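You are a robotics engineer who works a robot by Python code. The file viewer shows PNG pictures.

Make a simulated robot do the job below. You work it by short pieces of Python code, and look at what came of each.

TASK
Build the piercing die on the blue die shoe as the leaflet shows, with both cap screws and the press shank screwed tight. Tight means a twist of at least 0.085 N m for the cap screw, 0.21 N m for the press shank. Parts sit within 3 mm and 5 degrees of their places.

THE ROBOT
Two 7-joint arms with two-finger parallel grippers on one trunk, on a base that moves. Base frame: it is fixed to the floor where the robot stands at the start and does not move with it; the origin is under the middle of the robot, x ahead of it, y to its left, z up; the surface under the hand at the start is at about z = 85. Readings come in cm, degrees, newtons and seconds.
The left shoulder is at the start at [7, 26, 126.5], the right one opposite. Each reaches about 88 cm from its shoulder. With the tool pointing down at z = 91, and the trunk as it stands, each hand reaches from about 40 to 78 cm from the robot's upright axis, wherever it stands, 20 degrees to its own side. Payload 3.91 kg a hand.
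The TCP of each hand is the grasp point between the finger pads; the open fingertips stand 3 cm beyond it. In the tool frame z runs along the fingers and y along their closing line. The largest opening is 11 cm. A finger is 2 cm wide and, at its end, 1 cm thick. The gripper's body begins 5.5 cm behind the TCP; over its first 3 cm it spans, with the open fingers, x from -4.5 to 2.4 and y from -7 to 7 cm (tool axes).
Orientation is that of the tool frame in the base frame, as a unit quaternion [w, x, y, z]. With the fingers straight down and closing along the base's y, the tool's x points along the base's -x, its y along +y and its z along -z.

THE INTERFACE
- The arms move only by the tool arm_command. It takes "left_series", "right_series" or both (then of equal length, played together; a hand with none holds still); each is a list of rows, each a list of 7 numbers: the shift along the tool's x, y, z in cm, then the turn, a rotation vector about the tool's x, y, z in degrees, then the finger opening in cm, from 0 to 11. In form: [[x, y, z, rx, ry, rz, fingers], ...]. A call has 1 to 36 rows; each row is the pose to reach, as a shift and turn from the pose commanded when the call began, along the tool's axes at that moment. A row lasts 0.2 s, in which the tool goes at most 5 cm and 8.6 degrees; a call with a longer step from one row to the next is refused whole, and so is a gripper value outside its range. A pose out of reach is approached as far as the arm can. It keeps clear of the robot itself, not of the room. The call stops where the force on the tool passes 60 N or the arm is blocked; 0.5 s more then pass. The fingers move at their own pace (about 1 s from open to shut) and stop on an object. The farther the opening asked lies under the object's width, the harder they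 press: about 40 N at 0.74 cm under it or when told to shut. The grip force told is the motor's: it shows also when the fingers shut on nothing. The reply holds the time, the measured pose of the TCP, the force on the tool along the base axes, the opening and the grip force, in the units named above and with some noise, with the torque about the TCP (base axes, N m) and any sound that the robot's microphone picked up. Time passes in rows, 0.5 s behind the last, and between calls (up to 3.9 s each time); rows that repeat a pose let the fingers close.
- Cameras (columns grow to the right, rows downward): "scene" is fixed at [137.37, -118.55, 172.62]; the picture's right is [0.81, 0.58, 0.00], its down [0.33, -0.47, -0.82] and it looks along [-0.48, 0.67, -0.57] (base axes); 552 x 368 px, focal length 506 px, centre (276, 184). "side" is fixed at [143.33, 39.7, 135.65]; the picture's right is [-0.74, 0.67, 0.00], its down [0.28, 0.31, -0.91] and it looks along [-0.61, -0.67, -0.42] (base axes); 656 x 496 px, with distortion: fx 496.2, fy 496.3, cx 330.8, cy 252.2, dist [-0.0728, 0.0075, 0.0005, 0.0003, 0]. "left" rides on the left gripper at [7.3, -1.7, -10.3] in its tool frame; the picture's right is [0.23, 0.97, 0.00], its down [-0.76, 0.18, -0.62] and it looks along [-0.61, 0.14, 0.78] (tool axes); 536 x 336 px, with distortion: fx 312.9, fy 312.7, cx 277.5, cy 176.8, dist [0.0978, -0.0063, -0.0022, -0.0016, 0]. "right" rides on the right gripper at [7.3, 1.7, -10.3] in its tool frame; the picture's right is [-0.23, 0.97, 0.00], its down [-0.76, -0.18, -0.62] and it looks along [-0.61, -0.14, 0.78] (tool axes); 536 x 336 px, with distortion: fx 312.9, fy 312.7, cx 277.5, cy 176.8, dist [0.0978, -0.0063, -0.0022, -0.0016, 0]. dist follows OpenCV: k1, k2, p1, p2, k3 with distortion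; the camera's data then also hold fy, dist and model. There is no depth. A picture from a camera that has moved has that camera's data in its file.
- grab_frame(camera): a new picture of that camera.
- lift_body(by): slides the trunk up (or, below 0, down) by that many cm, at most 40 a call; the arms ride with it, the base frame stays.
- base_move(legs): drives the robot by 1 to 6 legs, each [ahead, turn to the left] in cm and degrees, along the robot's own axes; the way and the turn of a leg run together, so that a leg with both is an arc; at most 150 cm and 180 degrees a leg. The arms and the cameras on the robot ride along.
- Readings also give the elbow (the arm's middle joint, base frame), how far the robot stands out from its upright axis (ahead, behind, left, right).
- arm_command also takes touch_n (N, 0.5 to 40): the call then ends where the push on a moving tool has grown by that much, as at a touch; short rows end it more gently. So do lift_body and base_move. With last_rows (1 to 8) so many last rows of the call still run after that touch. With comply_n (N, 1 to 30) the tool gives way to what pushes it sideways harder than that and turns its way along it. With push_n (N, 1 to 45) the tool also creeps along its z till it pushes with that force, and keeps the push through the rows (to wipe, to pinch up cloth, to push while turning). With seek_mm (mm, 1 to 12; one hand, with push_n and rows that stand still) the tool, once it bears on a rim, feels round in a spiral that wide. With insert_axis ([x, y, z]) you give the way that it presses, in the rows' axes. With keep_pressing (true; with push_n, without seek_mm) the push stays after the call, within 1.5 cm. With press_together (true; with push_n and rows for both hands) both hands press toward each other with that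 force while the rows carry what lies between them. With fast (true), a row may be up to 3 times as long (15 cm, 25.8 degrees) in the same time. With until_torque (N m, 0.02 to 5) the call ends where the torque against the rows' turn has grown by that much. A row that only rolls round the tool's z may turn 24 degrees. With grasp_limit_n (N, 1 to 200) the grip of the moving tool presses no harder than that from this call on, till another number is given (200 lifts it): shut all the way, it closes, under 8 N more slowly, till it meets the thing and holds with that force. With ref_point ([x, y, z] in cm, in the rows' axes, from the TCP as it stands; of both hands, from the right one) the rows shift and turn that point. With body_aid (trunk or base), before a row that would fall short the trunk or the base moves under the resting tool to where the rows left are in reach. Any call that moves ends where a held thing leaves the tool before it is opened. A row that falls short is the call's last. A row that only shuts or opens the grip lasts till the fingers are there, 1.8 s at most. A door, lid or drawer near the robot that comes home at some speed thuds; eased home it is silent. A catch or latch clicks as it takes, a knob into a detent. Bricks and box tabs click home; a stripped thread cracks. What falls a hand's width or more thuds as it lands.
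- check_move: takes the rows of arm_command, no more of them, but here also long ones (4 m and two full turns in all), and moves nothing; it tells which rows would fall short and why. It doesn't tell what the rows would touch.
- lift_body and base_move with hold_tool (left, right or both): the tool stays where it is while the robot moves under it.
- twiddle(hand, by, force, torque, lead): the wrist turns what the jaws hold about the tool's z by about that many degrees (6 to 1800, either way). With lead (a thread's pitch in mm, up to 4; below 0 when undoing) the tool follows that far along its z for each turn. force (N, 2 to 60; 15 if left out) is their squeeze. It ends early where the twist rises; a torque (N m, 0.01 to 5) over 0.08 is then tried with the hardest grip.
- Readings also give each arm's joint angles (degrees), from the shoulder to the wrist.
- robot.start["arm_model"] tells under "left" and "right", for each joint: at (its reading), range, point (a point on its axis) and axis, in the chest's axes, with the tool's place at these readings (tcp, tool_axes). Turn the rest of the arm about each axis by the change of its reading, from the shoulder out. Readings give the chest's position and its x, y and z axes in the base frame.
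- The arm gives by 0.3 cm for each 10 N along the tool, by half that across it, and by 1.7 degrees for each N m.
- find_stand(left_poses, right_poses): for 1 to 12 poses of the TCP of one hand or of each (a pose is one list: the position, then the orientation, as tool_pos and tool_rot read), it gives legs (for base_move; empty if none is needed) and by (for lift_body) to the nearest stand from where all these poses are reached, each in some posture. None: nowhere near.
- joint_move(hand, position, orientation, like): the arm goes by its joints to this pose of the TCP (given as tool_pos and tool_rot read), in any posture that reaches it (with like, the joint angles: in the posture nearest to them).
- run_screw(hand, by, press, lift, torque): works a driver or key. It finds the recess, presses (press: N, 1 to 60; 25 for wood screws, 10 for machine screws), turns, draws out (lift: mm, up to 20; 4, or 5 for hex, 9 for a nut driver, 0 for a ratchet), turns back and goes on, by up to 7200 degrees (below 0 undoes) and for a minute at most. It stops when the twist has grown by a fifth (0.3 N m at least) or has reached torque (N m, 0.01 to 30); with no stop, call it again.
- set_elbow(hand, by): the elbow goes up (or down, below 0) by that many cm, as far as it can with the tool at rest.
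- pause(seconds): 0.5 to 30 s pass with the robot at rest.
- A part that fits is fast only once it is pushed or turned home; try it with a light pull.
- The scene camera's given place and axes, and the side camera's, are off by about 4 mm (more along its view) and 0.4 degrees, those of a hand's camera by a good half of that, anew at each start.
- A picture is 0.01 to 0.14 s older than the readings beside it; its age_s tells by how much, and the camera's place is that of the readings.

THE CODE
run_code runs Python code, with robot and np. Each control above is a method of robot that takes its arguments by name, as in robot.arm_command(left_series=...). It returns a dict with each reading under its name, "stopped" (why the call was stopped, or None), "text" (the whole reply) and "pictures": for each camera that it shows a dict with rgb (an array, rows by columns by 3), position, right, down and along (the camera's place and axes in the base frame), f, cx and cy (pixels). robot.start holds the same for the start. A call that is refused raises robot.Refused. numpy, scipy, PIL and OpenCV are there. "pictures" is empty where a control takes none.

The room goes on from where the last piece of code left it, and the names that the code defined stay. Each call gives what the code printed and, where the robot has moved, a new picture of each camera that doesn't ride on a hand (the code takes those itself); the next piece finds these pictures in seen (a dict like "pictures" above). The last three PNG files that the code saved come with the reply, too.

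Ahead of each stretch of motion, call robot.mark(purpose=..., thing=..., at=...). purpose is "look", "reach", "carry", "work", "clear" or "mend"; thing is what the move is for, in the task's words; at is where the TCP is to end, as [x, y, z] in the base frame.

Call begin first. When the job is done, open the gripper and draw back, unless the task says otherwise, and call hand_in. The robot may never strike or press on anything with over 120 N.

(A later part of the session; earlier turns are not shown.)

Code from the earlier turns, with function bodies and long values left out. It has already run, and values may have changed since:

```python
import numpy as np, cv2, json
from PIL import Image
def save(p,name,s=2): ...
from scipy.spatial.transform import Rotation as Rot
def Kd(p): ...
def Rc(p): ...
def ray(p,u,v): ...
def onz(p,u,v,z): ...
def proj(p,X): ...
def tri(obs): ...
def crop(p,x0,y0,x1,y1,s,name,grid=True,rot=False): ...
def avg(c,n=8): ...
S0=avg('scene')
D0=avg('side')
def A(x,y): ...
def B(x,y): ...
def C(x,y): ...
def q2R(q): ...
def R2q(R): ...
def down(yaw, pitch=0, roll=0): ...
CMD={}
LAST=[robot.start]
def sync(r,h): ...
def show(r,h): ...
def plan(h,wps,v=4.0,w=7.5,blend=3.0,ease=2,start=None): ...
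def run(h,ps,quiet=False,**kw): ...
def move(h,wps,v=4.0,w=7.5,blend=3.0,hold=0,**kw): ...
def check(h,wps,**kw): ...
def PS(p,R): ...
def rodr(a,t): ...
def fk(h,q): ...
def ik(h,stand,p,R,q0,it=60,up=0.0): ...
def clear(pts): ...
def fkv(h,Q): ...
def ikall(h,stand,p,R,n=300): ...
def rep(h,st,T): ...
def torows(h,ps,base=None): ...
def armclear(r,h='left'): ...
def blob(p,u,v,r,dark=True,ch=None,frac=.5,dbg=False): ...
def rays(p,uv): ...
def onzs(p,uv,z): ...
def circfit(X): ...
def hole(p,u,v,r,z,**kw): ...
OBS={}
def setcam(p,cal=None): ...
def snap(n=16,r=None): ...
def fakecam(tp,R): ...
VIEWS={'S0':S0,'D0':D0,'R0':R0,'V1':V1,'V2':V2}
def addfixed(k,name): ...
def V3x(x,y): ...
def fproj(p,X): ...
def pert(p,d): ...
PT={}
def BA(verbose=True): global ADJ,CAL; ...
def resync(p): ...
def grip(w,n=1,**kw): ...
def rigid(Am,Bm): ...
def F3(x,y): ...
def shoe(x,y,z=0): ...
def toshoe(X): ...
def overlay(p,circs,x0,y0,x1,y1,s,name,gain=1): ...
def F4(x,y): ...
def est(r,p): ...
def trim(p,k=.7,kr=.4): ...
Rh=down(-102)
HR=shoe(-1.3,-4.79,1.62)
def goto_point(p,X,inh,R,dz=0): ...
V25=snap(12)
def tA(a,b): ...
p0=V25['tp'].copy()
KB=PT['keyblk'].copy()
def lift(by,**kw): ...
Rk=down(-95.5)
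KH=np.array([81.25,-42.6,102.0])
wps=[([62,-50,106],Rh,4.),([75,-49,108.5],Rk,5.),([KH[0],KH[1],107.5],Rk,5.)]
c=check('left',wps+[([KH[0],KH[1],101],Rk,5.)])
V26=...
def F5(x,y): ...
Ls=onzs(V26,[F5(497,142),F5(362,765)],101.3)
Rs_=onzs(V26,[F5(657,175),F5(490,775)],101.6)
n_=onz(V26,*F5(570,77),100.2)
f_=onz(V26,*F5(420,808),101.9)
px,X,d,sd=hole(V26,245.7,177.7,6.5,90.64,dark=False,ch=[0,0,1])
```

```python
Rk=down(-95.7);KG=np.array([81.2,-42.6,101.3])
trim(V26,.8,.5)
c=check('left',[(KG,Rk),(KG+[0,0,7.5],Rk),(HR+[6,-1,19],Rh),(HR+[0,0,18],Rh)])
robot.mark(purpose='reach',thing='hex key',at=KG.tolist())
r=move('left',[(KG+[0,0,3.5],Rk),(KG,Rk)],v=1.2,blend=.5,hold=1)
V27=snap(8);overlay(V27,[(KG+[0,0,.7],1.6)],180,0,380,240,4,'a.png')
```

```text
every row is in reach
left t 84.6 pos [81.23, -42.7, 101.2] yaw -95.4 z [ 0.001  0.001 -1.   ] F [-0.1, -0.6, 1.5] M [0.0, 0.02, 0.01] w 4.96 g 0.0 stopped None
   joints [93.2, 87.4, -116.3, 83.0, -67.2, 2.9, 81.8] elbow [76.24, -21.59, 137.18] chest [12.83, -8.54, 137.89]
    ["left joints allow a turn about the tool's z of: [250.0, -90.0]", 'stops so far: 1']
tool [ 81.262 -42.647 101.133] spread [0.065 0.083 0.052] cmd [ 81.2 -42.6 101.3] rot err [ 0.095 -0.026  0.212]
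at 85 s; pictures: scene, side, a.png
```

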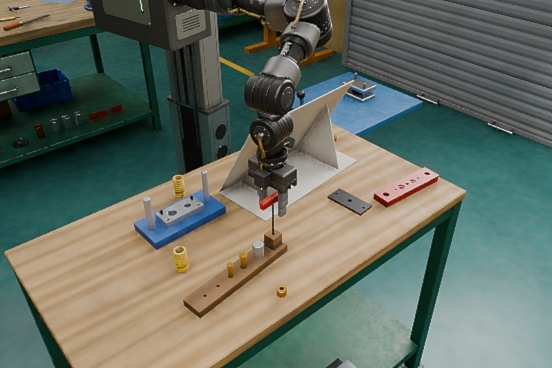

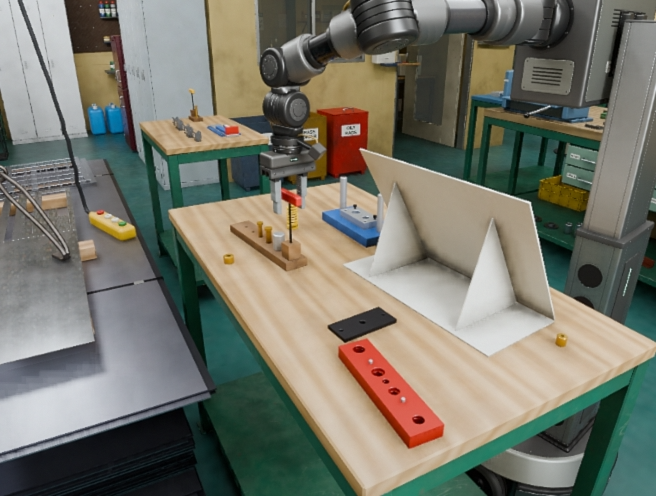

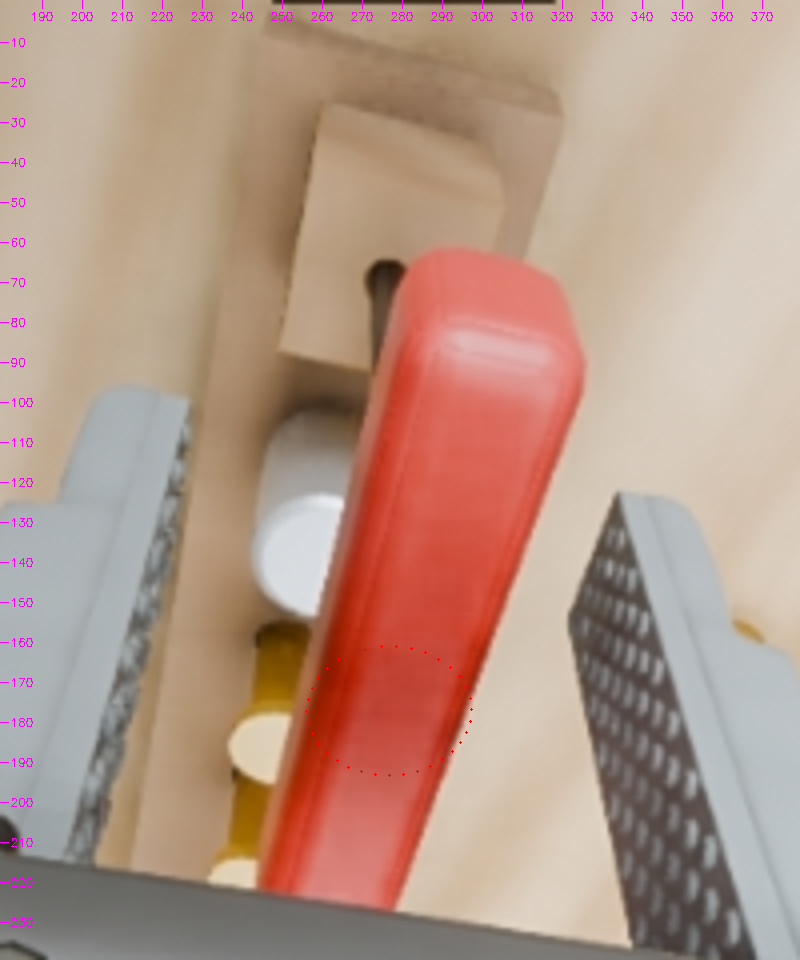

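```python
r=grip(0.)
V28=snap(12);KGm=V28['tp'].copy();KRm=V28['tR']
robot.mark(purpose='carry',thing='hex key',at=(KG+[0,0,7.5]).tolist())
r=move('left',[(KG+[0,0,7.5],Rk)],v=1.0,hold=2)
V29=snap(16);overlay(V28,[],240,30,330,120,9,'a.png');overlay(V29,[],240,20,330,110,9,'b.png')
D29=avg('side',16);S29=avg('scene',16)
a=np.array(Image.fromarray(D29['rgb'].astype(np.uint8)[160:260,265:315]).resize((500,1000),Image.BICUBIC));b=np.array(Image.fromarray(S29['rgb'].astype(np.uint8)[155:255,250:300]).resize((500,1000),Image.BICUBIC))
Image.fromarray(np.hstack([a,b])).save('c.png')
```

```text
left t 85.6 pos [81.22, -42.68, 101.23] yaw -95.4 z [ 0.001  0.001 -1.   ] F [0.1, 0.7, 1.0] M [-0.01, -0.01, 0.04] w 1.52 g 40.2 stopped None
   joints [93.2, 87.4, -116.2, 83.0, -67.2, 2.9, 81.8] elbow [76.24, -21.59, 137.18] chest [12.81, -8.51, 137.89]
    ["left joints allow a turn about the tool's z of: [250.0, -90.0]", 'stops so far: 1']
tool [ 81.246 -42.65  101.17 ] spread [0.065 0.053 0.056] cmd [ 81.2 -42.6 101.3] rot err [ 0.048 -0.028  0.216]
left t 88.2 pos [81.14, -42.45, 108.6] yaw -95.4 z [ 0.001  0.001 -1.   ] F [-0.3, -0.2, -1.6] M [-0.02, 0.0, 0.01] w 1.52 g 40.0 stopped None
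   joints [100.5, 90.5, -105.8, 85.5, -84.7, 0.3, 80.7] elbow [76.33, -19.72, 137.61] chest [12.82, -8.51, 137.89]
    ["left joints allow a turn about the tool's z of: [250.0, -90.0]", 'stops so far: 1']
tool [ 81.197 -42.479 108.642] spread [0.051 0.034 0.03 ] cmd [ 81.2 -42.6 108.8] rot err [ 0.036 -0.078  0.197]
at 88 s; pictures: scene, side, a.png, b.png, c.png
```

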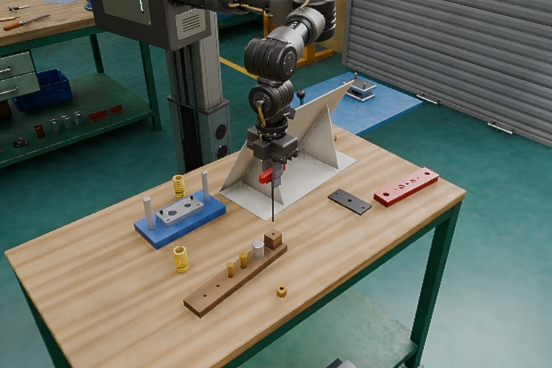

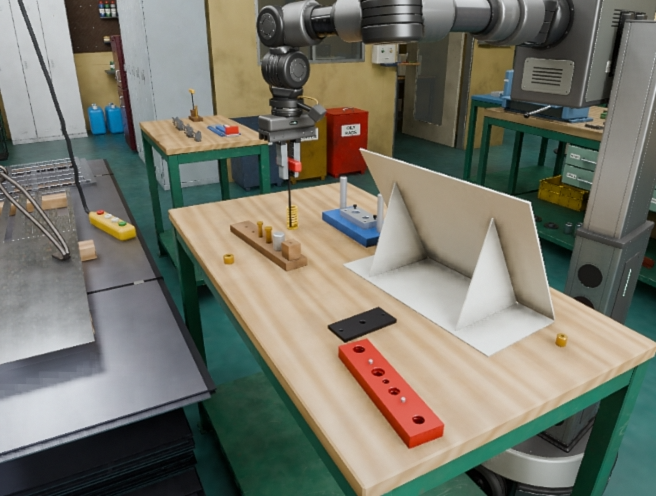

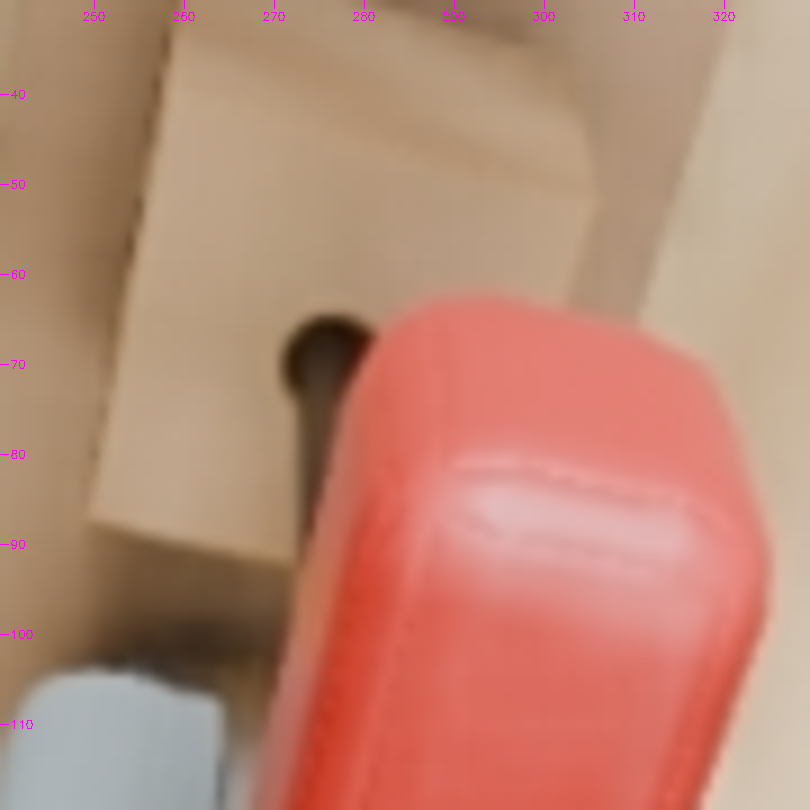

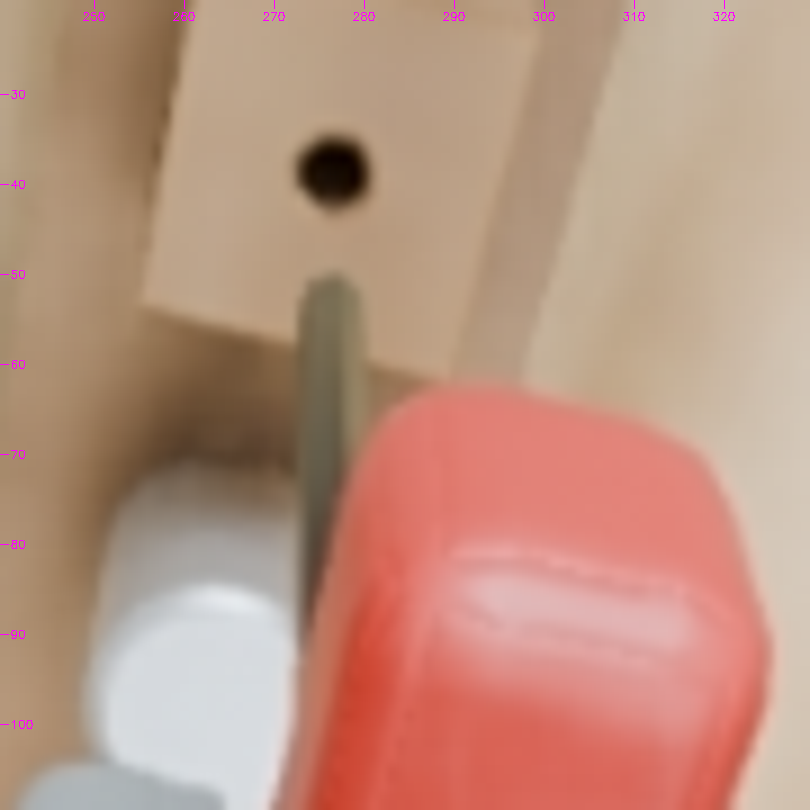

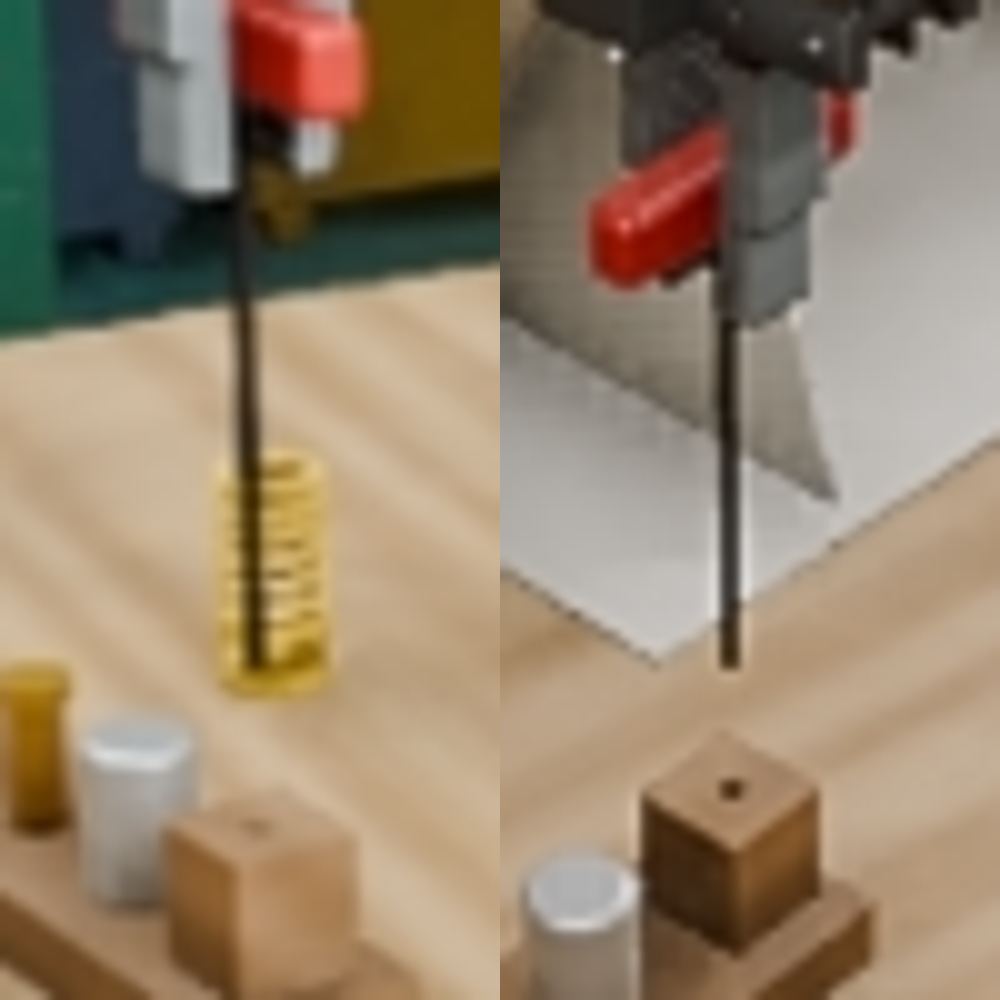

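```python
VIEWS['V29']=V29;VIEWS['V28']=V28
OBS['V29','keyblk']=np.array([276.6,38.7]);OBS['V28','keyblk']=np.array([276.3,69.8])
OBS['V29','ktip']=np.array([276.5,53.3]);OBS['D0','ktip']=np.array([290.3,226.2]);OBS['S0','ktip']=np.array([272.5,220.9])
OBS['D0','keyblk']=np.array([290.3,242.1]);OBS['S0','keyblk']=np.array([272.6,233.4])
BA(False);print(PT['ktip'],PT['keyblk'])
tipK=ADJ['V29']['tR'].inv().apply(PT['ktip']-ADJ['V29']['tp']);print('tip in tool',tipK)
f0=fakecam([0,0,0],Rot.identity());print(onz(f0,276.5,53.3,tipK[2]))
trim(V29,.6,.6)
SRtop=shoe(-1.28,-4.82,2.82)
T=SRtop-Rh.apply(tipK)+[0,0,2.5]
wps=[([75,-49,108.6],Rh),([58,-53.2,108.2],Rh),(T,Rh)]
c=check('left',wps)
if 'every row' in c['text']:
    robot.mark(purpose='carry',thing='hex key',at=T.tolist())
    r=move('left',wps,v=3,blend=3,hold=2);print(armclear(r))
    V30=snap(16);overlay(V30,[(SRtop,.97),(shoe(0,-2.39,1.62),2.45)],240,0,330,90,10,'a.png')
```

```text
cal [ 0.151 -0.111 -0.053 -0.001  0.213  0.4  ] sd [0.048 0.037 0.076 0.129 0.105 0.082] tip [0.97  2.985 0.006 0.04 ] cost 32.720615221347956 150
[ 81.21  -42.497  94.381] [ 81.249 -42.55   90.475]
tip in tool [-0.003  0.013 14.265]
[-0.006  0.015 14.265]
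left hand would fall short: row 1, 2 (row 1: joint 5 at its end (1 is at the shoulder); short by 1.8 cm and 1.0 degrees; another posture of the arm reaches the last pose; with body_aid the robot looks for a place from which the rows are in reach)
at 88 s; pictures: scene, side
```

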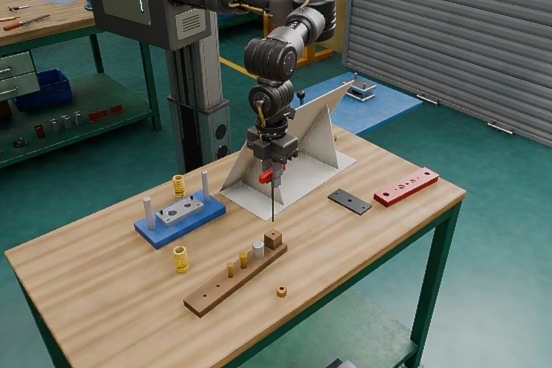

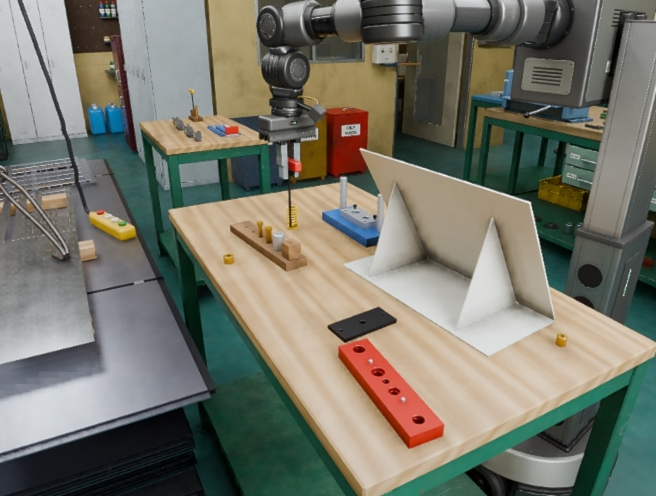

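```python
p0=CMD['left'][0].copy()
for wps in [[(p0-[0,0,1.3],Rk),([75,-49,106.8],Rh),([58,-53.2,106.8],Rh),(T,Rh)],
            [(p0-[0,0,1.8],Rk),([75,-49,106.5],Rh),([58,-53.2,106.8],Rh),(T,Rh)]]:
    c=check('left',wps,v=2.5,blend=1)
    if 'every row' in c['text']:
        robot.mark(purpose='carry',thing='hex key',at=T.tolist())
        r=move('left',wps,v=2.5,blend=1,hold=2);print(armclear(r))
        V30=snap(16);overlay(V30,[(SRtop,.97),(shoe(0,-2.39,1.62),2.45)],240,0,330,90,10,'a.png');break
```

```text
every row is in reach
left t 91.9 pos [51.74, -52.04, 106.83] yaw -101.9 z [-0.003 -0.003 -1.   ] F [0.2, 0.4, -1.1] M [0.04, -0.01, 0.0] w 1.52 g 40.4 stopped None
   joints [98.1, 59.7, -113.5, 117.7, -73.3, -3.9, 135.8] elbow [69.39, -38.34, 140.36] chest [12.79, -8.64, 138.58]
    ["left joints allow a turn about the tool's z of: [310.0, -30.0]", 'stops so far: 1']
28.530689350057358
tool [ 51.736 -52.014 106.803] spread [0.046 0.018 0.051] cmd [ 51.673 -52.002 106.785] rot err [-0.094  0.179  0.071]
at 92 s; pictures: scene, side, a.png
```

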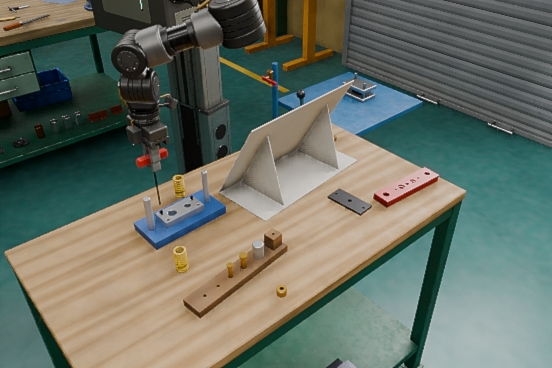

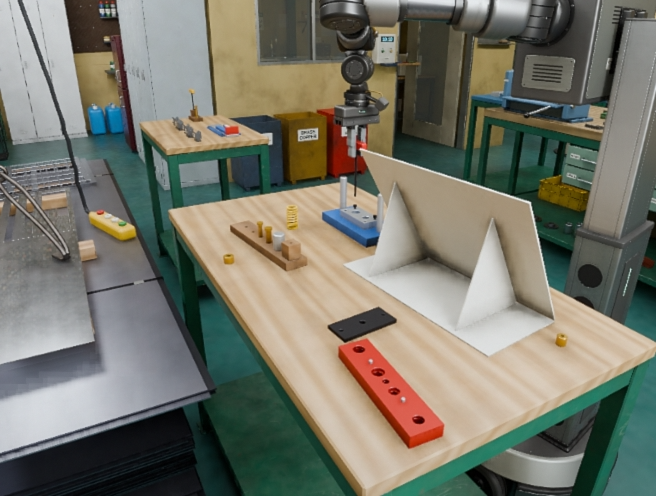

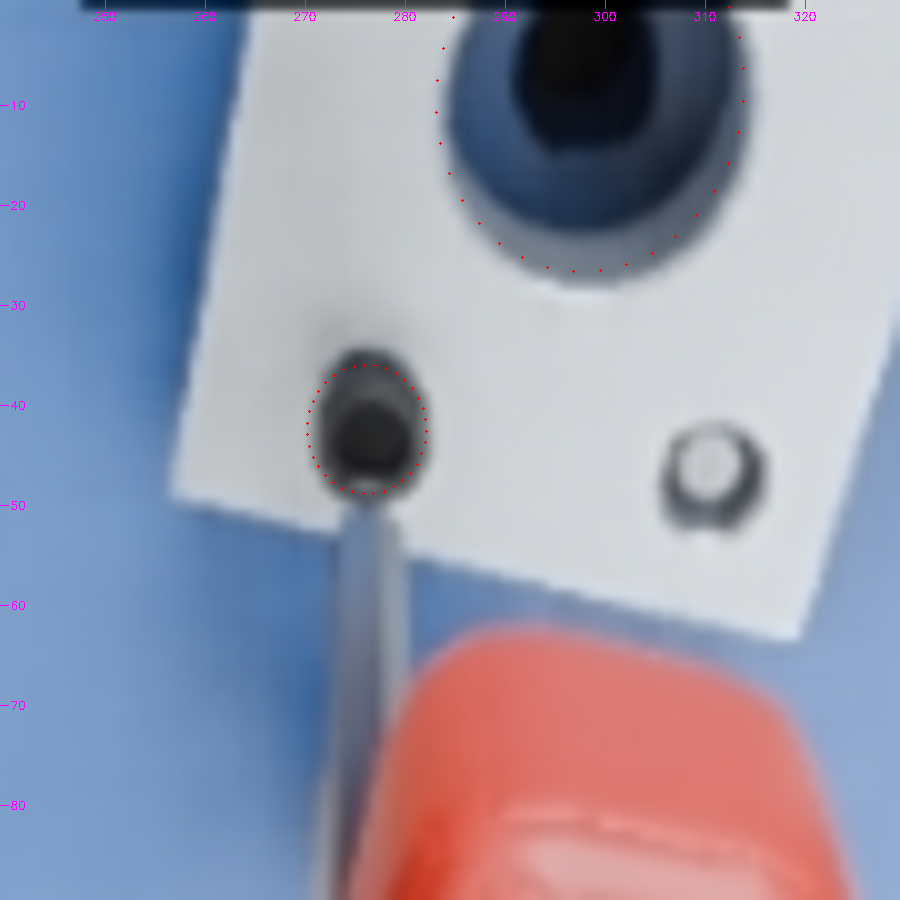

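```python
X=onz(V30,276.7,43.5,90.02);print(X,toshoe(X))
trim(V30,1.,.8)
T=X-Rh.apply(tipK)+[0,0,.6]
robot.mark(purpose='carry',thing='hex key',at=T.tolist())
r=move('left',[(T,Rh)],v=.8)
robot.mark(purpose='work',thing='cap screw',at=(T-[0,0,1.5]).tolist())
r=robot.run_screw(hand='left',by=3000,press=10,lift=5,torque=0.15);LAST[0]=r;print(r['text'])
V31=snap(16);overlay(V31,[],200,0,360,120,6,'a.png');print('tip',toshoe(V31['tp']+V31['tR'].apply(tipK)))
S=avg('scene');crop(S,135,180,235,250,10,'b.png')
```

```text
[ 51.728 -52.079  90.02 ] [[-1.223 -4.882  2.82 ]]
left t 93.3 pos [51.54, -52.0, 105.17] yaw -102.0 z [-0.003 -0.003 -1.   ] F [-0.4, -0.3, -1.0] M [0.02, -0.01, -0.02] w 1.52 g 39.8 stopped None
   joints [95.5, 59.3, -113.8, 116.4, -71.3, -5.9, 134.8] elbow [69.29, -38.62, 139.42] chest [12.8, -8.63, 138.58]
    ["left joints allow a turn about the tool's z of: [310.0, -30.0]", 'stops so far: 1']
clock: 159.3
left_tool_pos: [51.69, -51.93, 104.92]
left_tool_rot: [0.002, 0.134, 0.991, -0.001]
left_force: [-1.0, -0.7, -0.9]
left_moment: [-0.03, 0.0, 0.0]
left_width: 1.52
left_grip_force: 40.2
left_joint angles: [93.9, 59.4, -111.8, 116.1, -72.6, -6.2, -138.8]
left_elbow: [69.34, -38.69, 138.96]
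right_tool_pos: [-39.09, -44.67, 121.51]
right_tool_rot: [0.0, 0.715, 0.699, 0.001]
right_force: [0.9, 0.7, -0.3]
right_moment: [0.0, 0.0, -0.01]
right_width: 11.01
right_grip_force: 0.0
right_joint angles: [-18.0, 118.8, 10.1, 119.9, -67.3, 18.6, 131.0]
right_elbow: [-46.61, -23.09, 155.1]
trunk travel left (down, up): [-89.6, 4.4]
robot x, y, heading: [12.94, -8.36, -91.3]
stands out: [49.1, 28.4, 64.8, 67.2]
chest position: [12.82, -8.64, 138.61]
chest axes: [[-0.0212, -0.9998, -0.0002], [0.9998, -0.0212, -0.0002], [0.0002, -0.0002, 1.0]]
stops so far: 1
turned: 441.0
tool [ 51.745 -51.986 104.899] spread [0.052 0.043 0.044] cmd [ 51.716 -52.074 104.885] rot err [-0.115 -0.058 86.61 ]
tip [[-1.193 -4.779  3.434]]
at 159 s; pictures: scene, side, a.png, b.png
```

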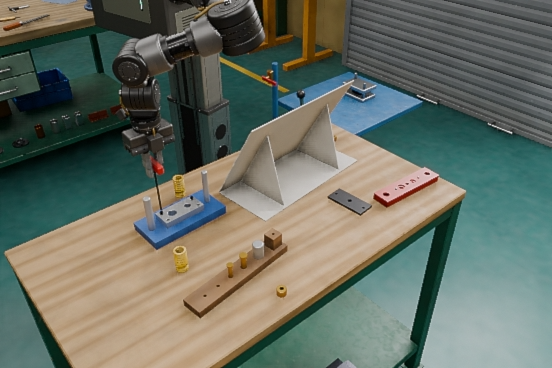

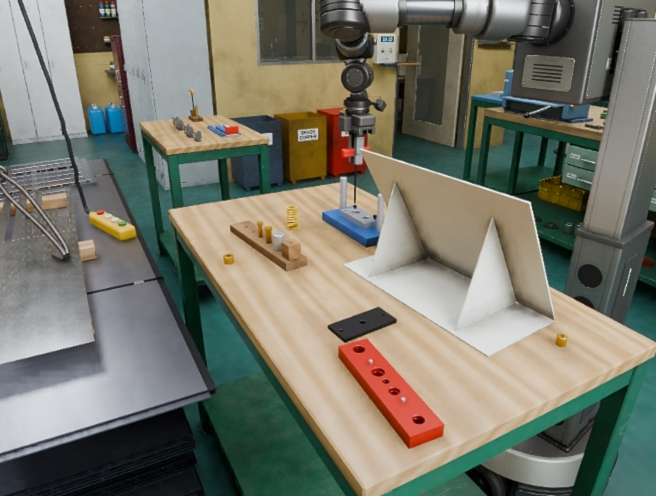

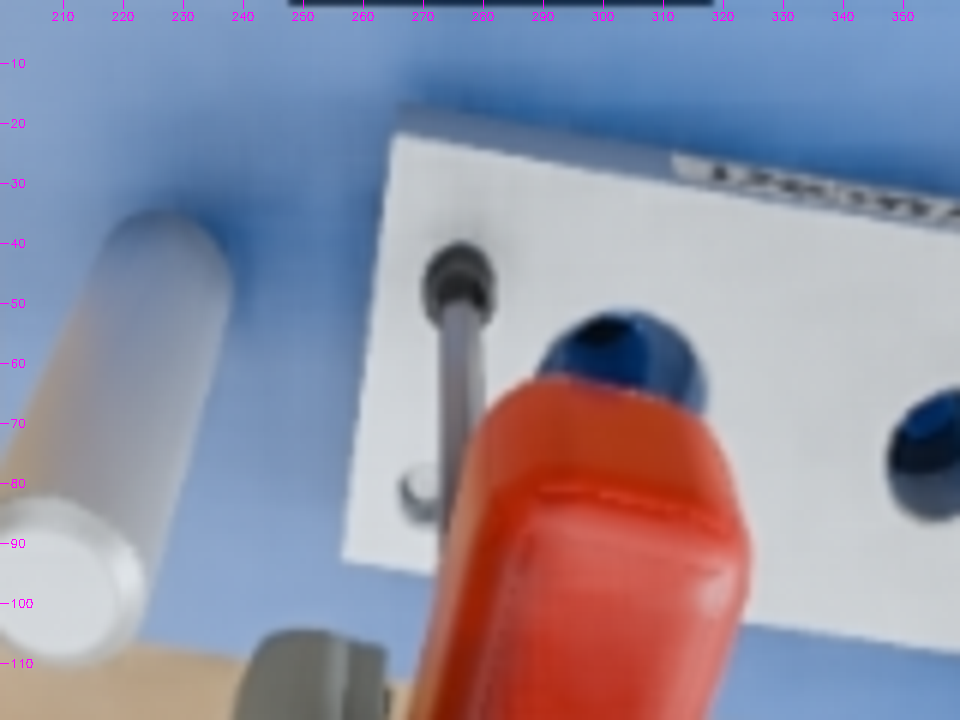

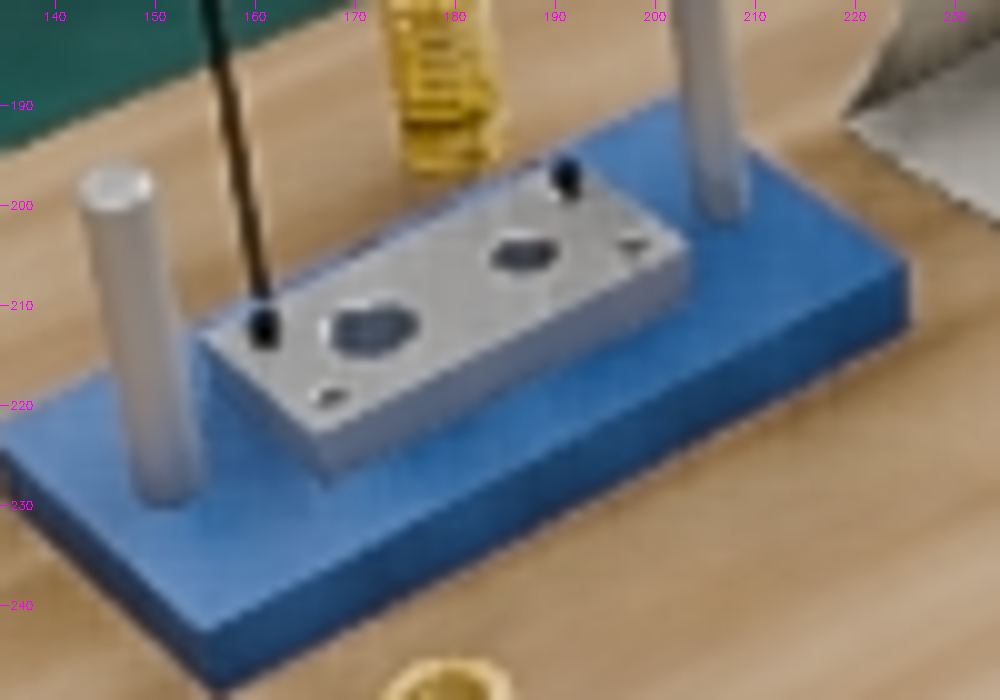

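```python
sync(LAST[0],'left');resync(V31)
overlay(V31,[(X,.97),(X-[0,0,.6],.97)],255,25,300,70,20,'a.png')
D=avg('side',30);overlay(ADJ['D0']|{'rgb':D['rgb']},[(shoe(-1.25,-4.85,2.82),.97),(shoe(-1.25,4.72,2.82),.97)],340,195,385,230,24,'b.png')
S=avg('scene',30);overlay(ADJ['S0']|{'rgb':S['rgb']},[(shoe(-1.25,-4.85,2.82),.97),(shoe(-1.25,4.72,2.82),.97)],150,188,200,222,22,'c.png')
```

```text
at 159 s; pictures: a.png, b.png, c.png
```

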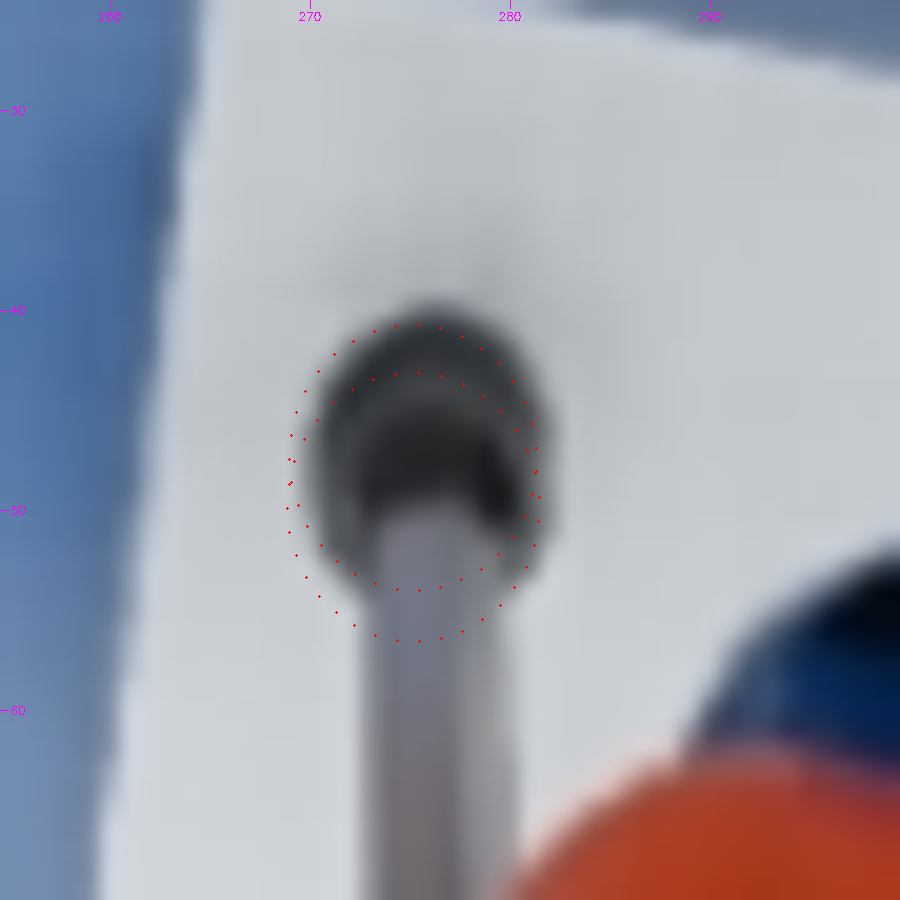

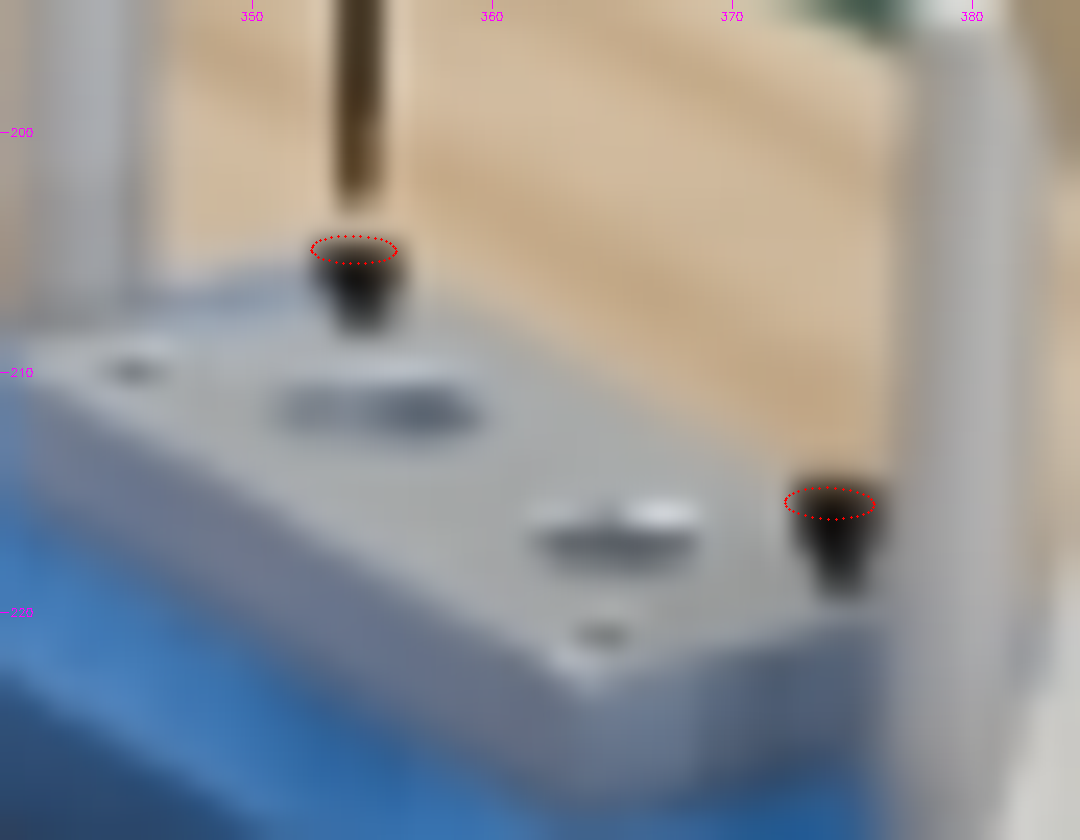

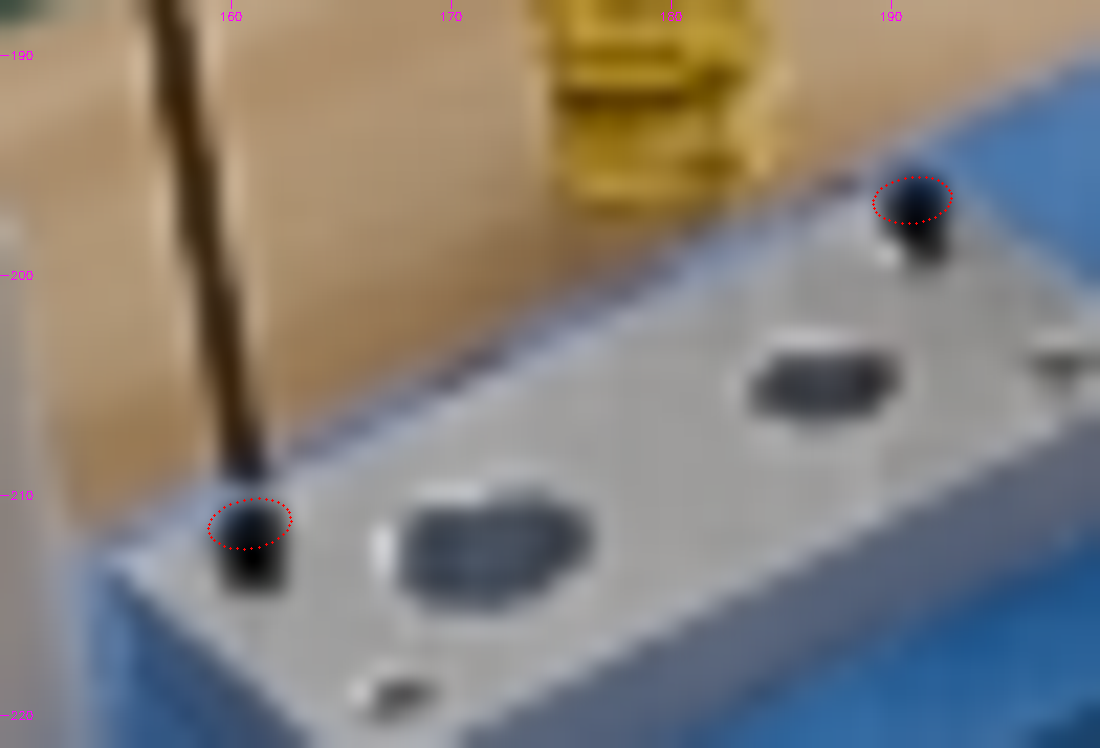

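```python
def screw(torque=0.15,by=3000):
    r=robot.run_screw(hand='left',by=by,press=10,lift=5,torque=torque);LAST[0]=r;show(r,'left')
    print([l for l in r['text'].split('\n') if not any(l.startswith(k) for k in ['clock','left_','right_','trunk','robot x','stands','chest'])])
    sync(r,'left');p=snap(12);resync(p);print('tip',toshoe(p['tp']+p['tR'].apply(tipK)))
    return r,p
def screwpic(p):
    overlay(p,[],250,20,305,75,14,'a.png')
    D=avg('side',30);overlay(ADJ['D0']|{'rgb':D['rgb']},[(shoe(-1.25,-4.85,2.82),.97),(shoe(-1.25,4.72,2.82),.97),(shoe(-1.25,-4.85,2.22),.97),(shoe(-1.25,4.72,2.22),.97)],340,195,385,230,20,'b.png')
robot.mark(purpose='work',thing='cap screw',at=(V31['tp']-[0,0,1.5]).tolist())
r,V32=screw();screwpic(V32)
```

```text
left t 205.7 pos [51.55, -51.95, 104.53] yaw 0.6 z [ 0.    -0.002 -1.   ] F [-0.4, -0.3, -0.7] M [-0.01, 0.0, 0.02] w 1.52 g 40.0 stopped None
   joints [93.0, 59.6, -110.8, 116.3, -72.9, -6.7, -122.7] elbow [69.55, -38.19, 138.42] chest [12.81, -8.59, 138.51]
['stops so far: 1', 'turned: 970.0']
tool [ 51.647 -51.917 104.536] spread [0.076 0.044 0.131] cmd [ 51.55 -51.95 104.53] rot err [ 0.04  -0.029  0.058]
tip [[-1.324 -4.743  3.071]]
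at 206 s; pictures: scene, side, a.png, b.png
```

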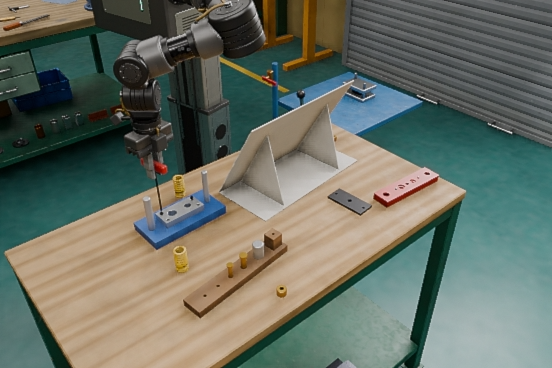

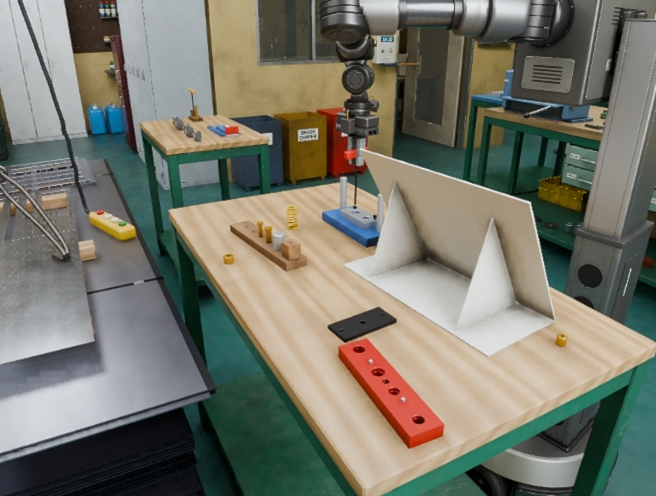

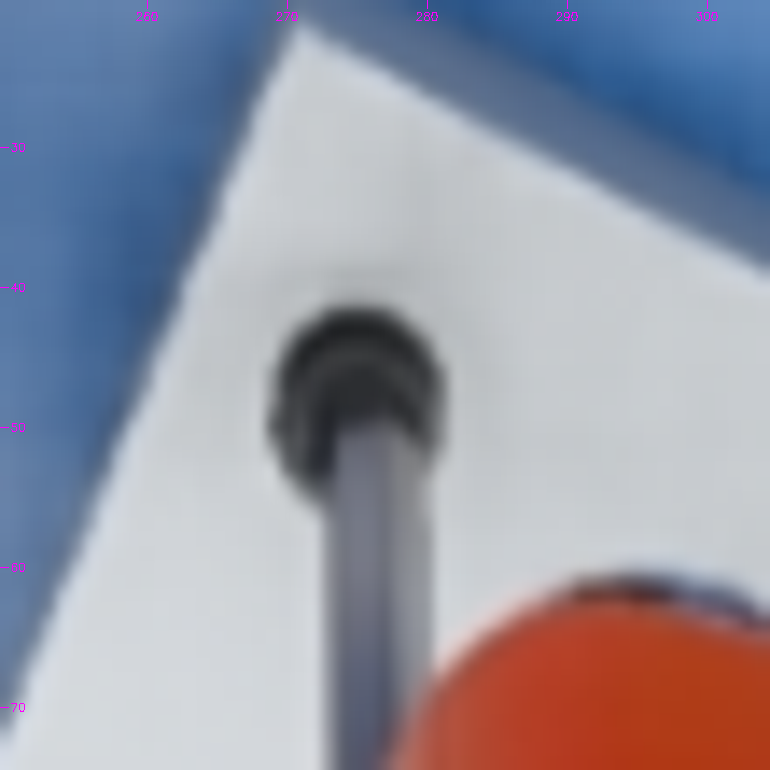

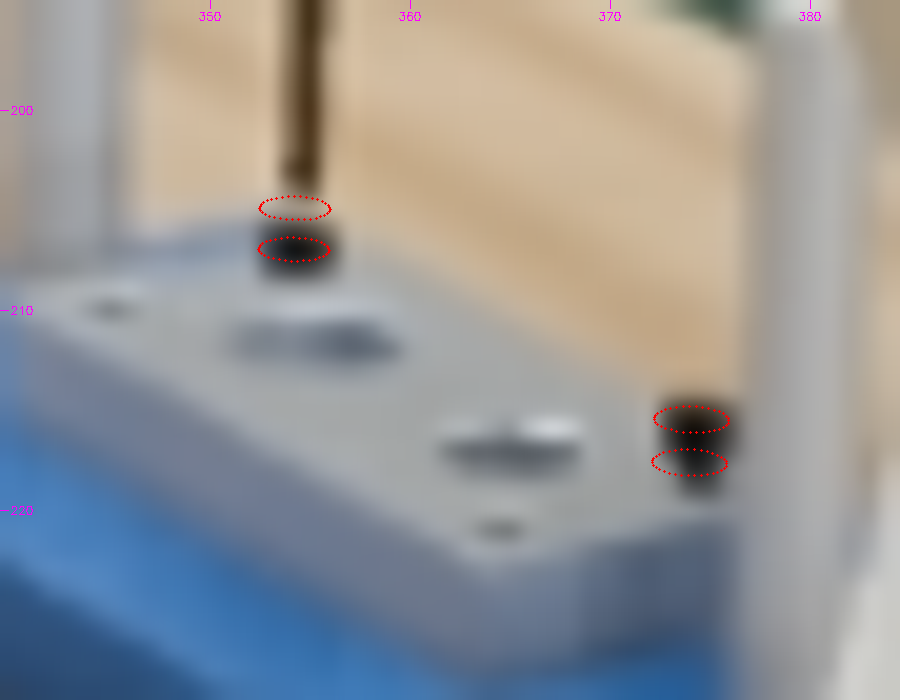

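```python
robot.mark(purpose='work',thing='cap screw',at=(V32['tp']-[0,0,1.2]).tolist())
r,V33=screw();screwpic(V33)
```

```text
left t 216.5 pos [51.64, -52.17, 103.65] yaw 40.5 z [-0.001  0.004 -1.   ] F [-0.2, 2.1, 0.3] M [0.14, 0.12, 0.0] w 1.52 g 39.7 stopped the twist has grown
   joints [90.2, 58.9, -109.8, 114.3, -72.2, -7.6, -84.2] elbow [69.02, -38.56, 138.04] chest [12.82, -8.62, 138.93]
['stops so far: 1', 'turned: 201.0', 'stopped: the twist has grown']
tool [ 51.604 -52.127 103.666] spread [0.026 0.031 0.03 ] cmd [ 51.64 -52.17 103.65] rot err [ 0.075 -0.058 -0.001]
tip [[-1.364 -4.874  2.202]]
at 217 s; pictures: scene, side, a.png, b.png
```

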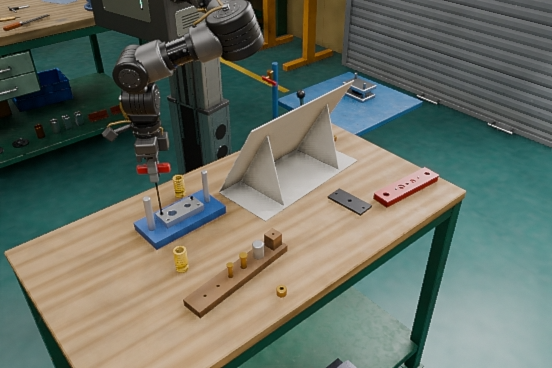

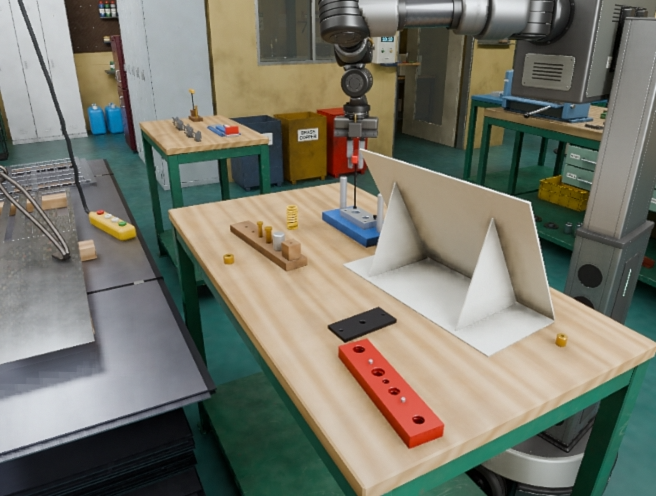

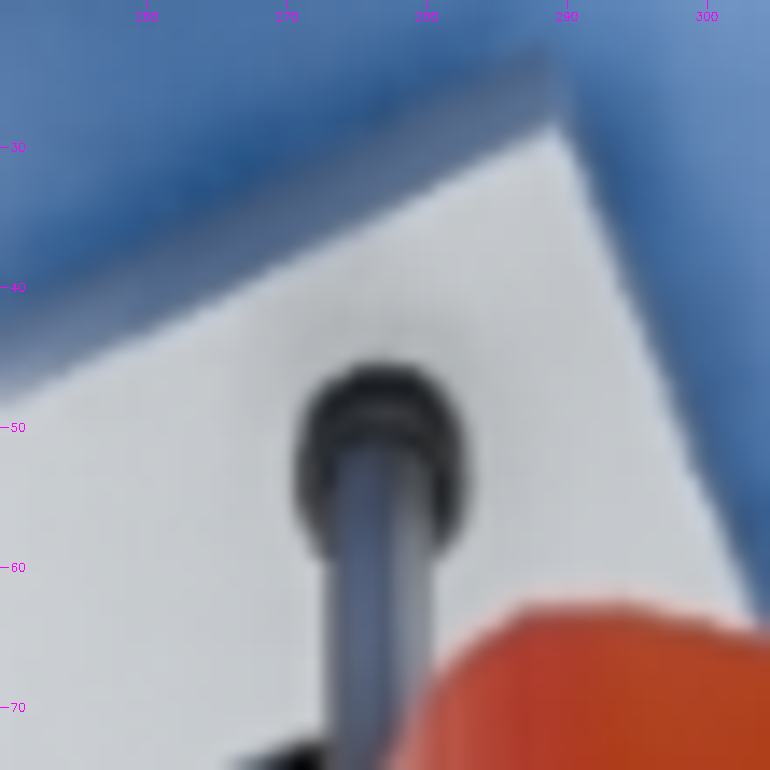

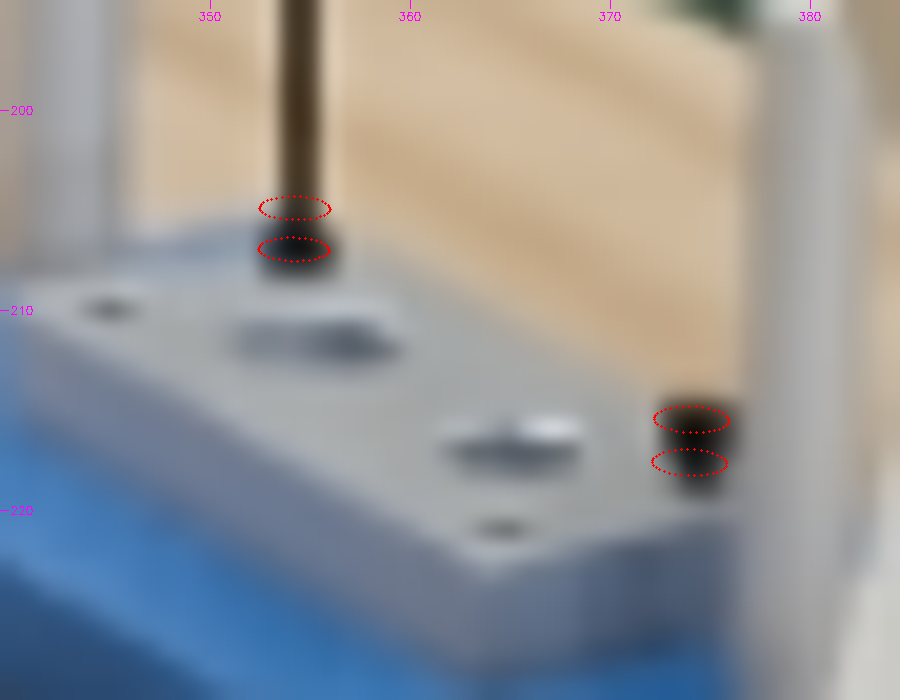

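```python
def twistcheck(tq=0.13,n=24,step=.8,dz=.15):
    g=CMD['left'][2]
    rows=[[0,0,min(dz,dz*(i+1)/2),0,0,step*(i+1),g] for i in range(n)]
    y0=q2R(LAST[0]['left_tool_rot'])
    r=robot.arm_command(left_series=rows,until_torque=tq);LAST[0]=r;show(r,'left')
    print('rolled',np.degrees((y0.inv()*q2R(r['left_tool_rot'])).as_rotvec()))
    print([l for l in r['text'].split('\n') if not any(l.startswith(k) for k in ['clock','left_','right_','trunk','robot x','stands','chest'])])
    sync(r,'left');return r
robot.mark(purpose='work',thing='cap screw',at=V33['tp'].tolist())
r=twistcheck()
```

```text
left t 220.3 pos [51.62, -52.0, 103.66] yaw 29.1 z [ 0.006 -0.    -1.   ] F [0.2, 0.0, 0.6] M [0.04, -0.02, 0.1] w 1.52 g 39.9 stopped stopped in row 16 (left hand): the torque grew by the amount asked; the commanded pose is now the measured one
   joints [90.2, 58.8, -110.0, 114.9, -72.3, -8.4, -94.9] elbow [69.02, -38.56, 138.04] chest [12.8, -8.62, 138.94]
rolled [ 0.449 -0.226 11.421]
["left joints allow a turn about the tool's z of: [80.0, -260.0]", 'stops so far: 1', 'stopped in row 16 (left hand): the torque grew by the amount asked; the commanded pose is now the measured one']
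at 220 s; pictures: scene, side
```

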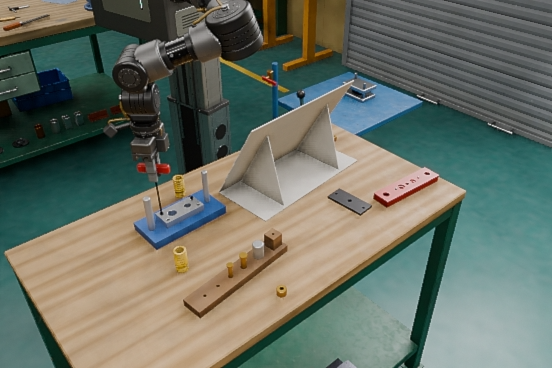

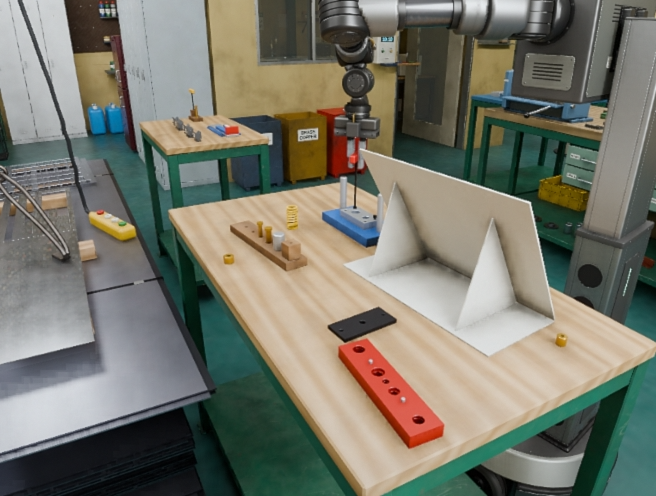

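```python
p0=CMD['left'][0].copy()
Ra=down(32.5);Rb=down(78)
SLtop=shoe(-1.27,4.72,2.87)
T=SLtop-Rb.apply(tipK)+[0,0,2.5]
robot.mark(purpose='carry',thing='hex key',at=T.tolist())
ps=[(p0,Ra,0.),(p0+[0,0,.4],Ra,0.),(p0+[0,0,1.0],Ra,0.)]
ps+=plan('left',[(p0+[0,0,3.3],Ra),(T,Rb)],v=2,blend=1.5,start=ps[-1]);ps+=[ps[-1]]*2
c=robot.check_move(left_series=torows('left',ps));print(c['text'])
if 'every row' in c['text']:
    r=run('left',ps)
    V34=snap(16);overlay(V34,[(SLtop,.97),(shoe(0,2.39,1.62),1.87)],240,0,330,90,10,'a.png')
```

```text
every row is in reach
left t 223.5 pos [53.75, -42.74, 106.77] yaw 78.0 z [-0.001  0.002 -1.   ] F [0.1, 0.1, -1.3] M [-0.02, 0.01, 0.01] w 1.52 g 39.7 stopped None
   joints [96.3, 71.5, -112.7, 134.1, -76.4, -10.0, -39.8] elbow [73.05, -31.66, 139.35] chest [12.77, -8.61, 138.95]
    ["left joints allow a turn about the tool's z of: [130.0, -210.0]", 'stops so far: 1']
tool [ 53.698 -42.776 106.799] spread [0.037 0.026 0.031] cmd [ 53.663 -42.678 106.835] rot err [ 0.036  0.095 -0.012]
at 224 s; pictures: scene, side, a.png
```

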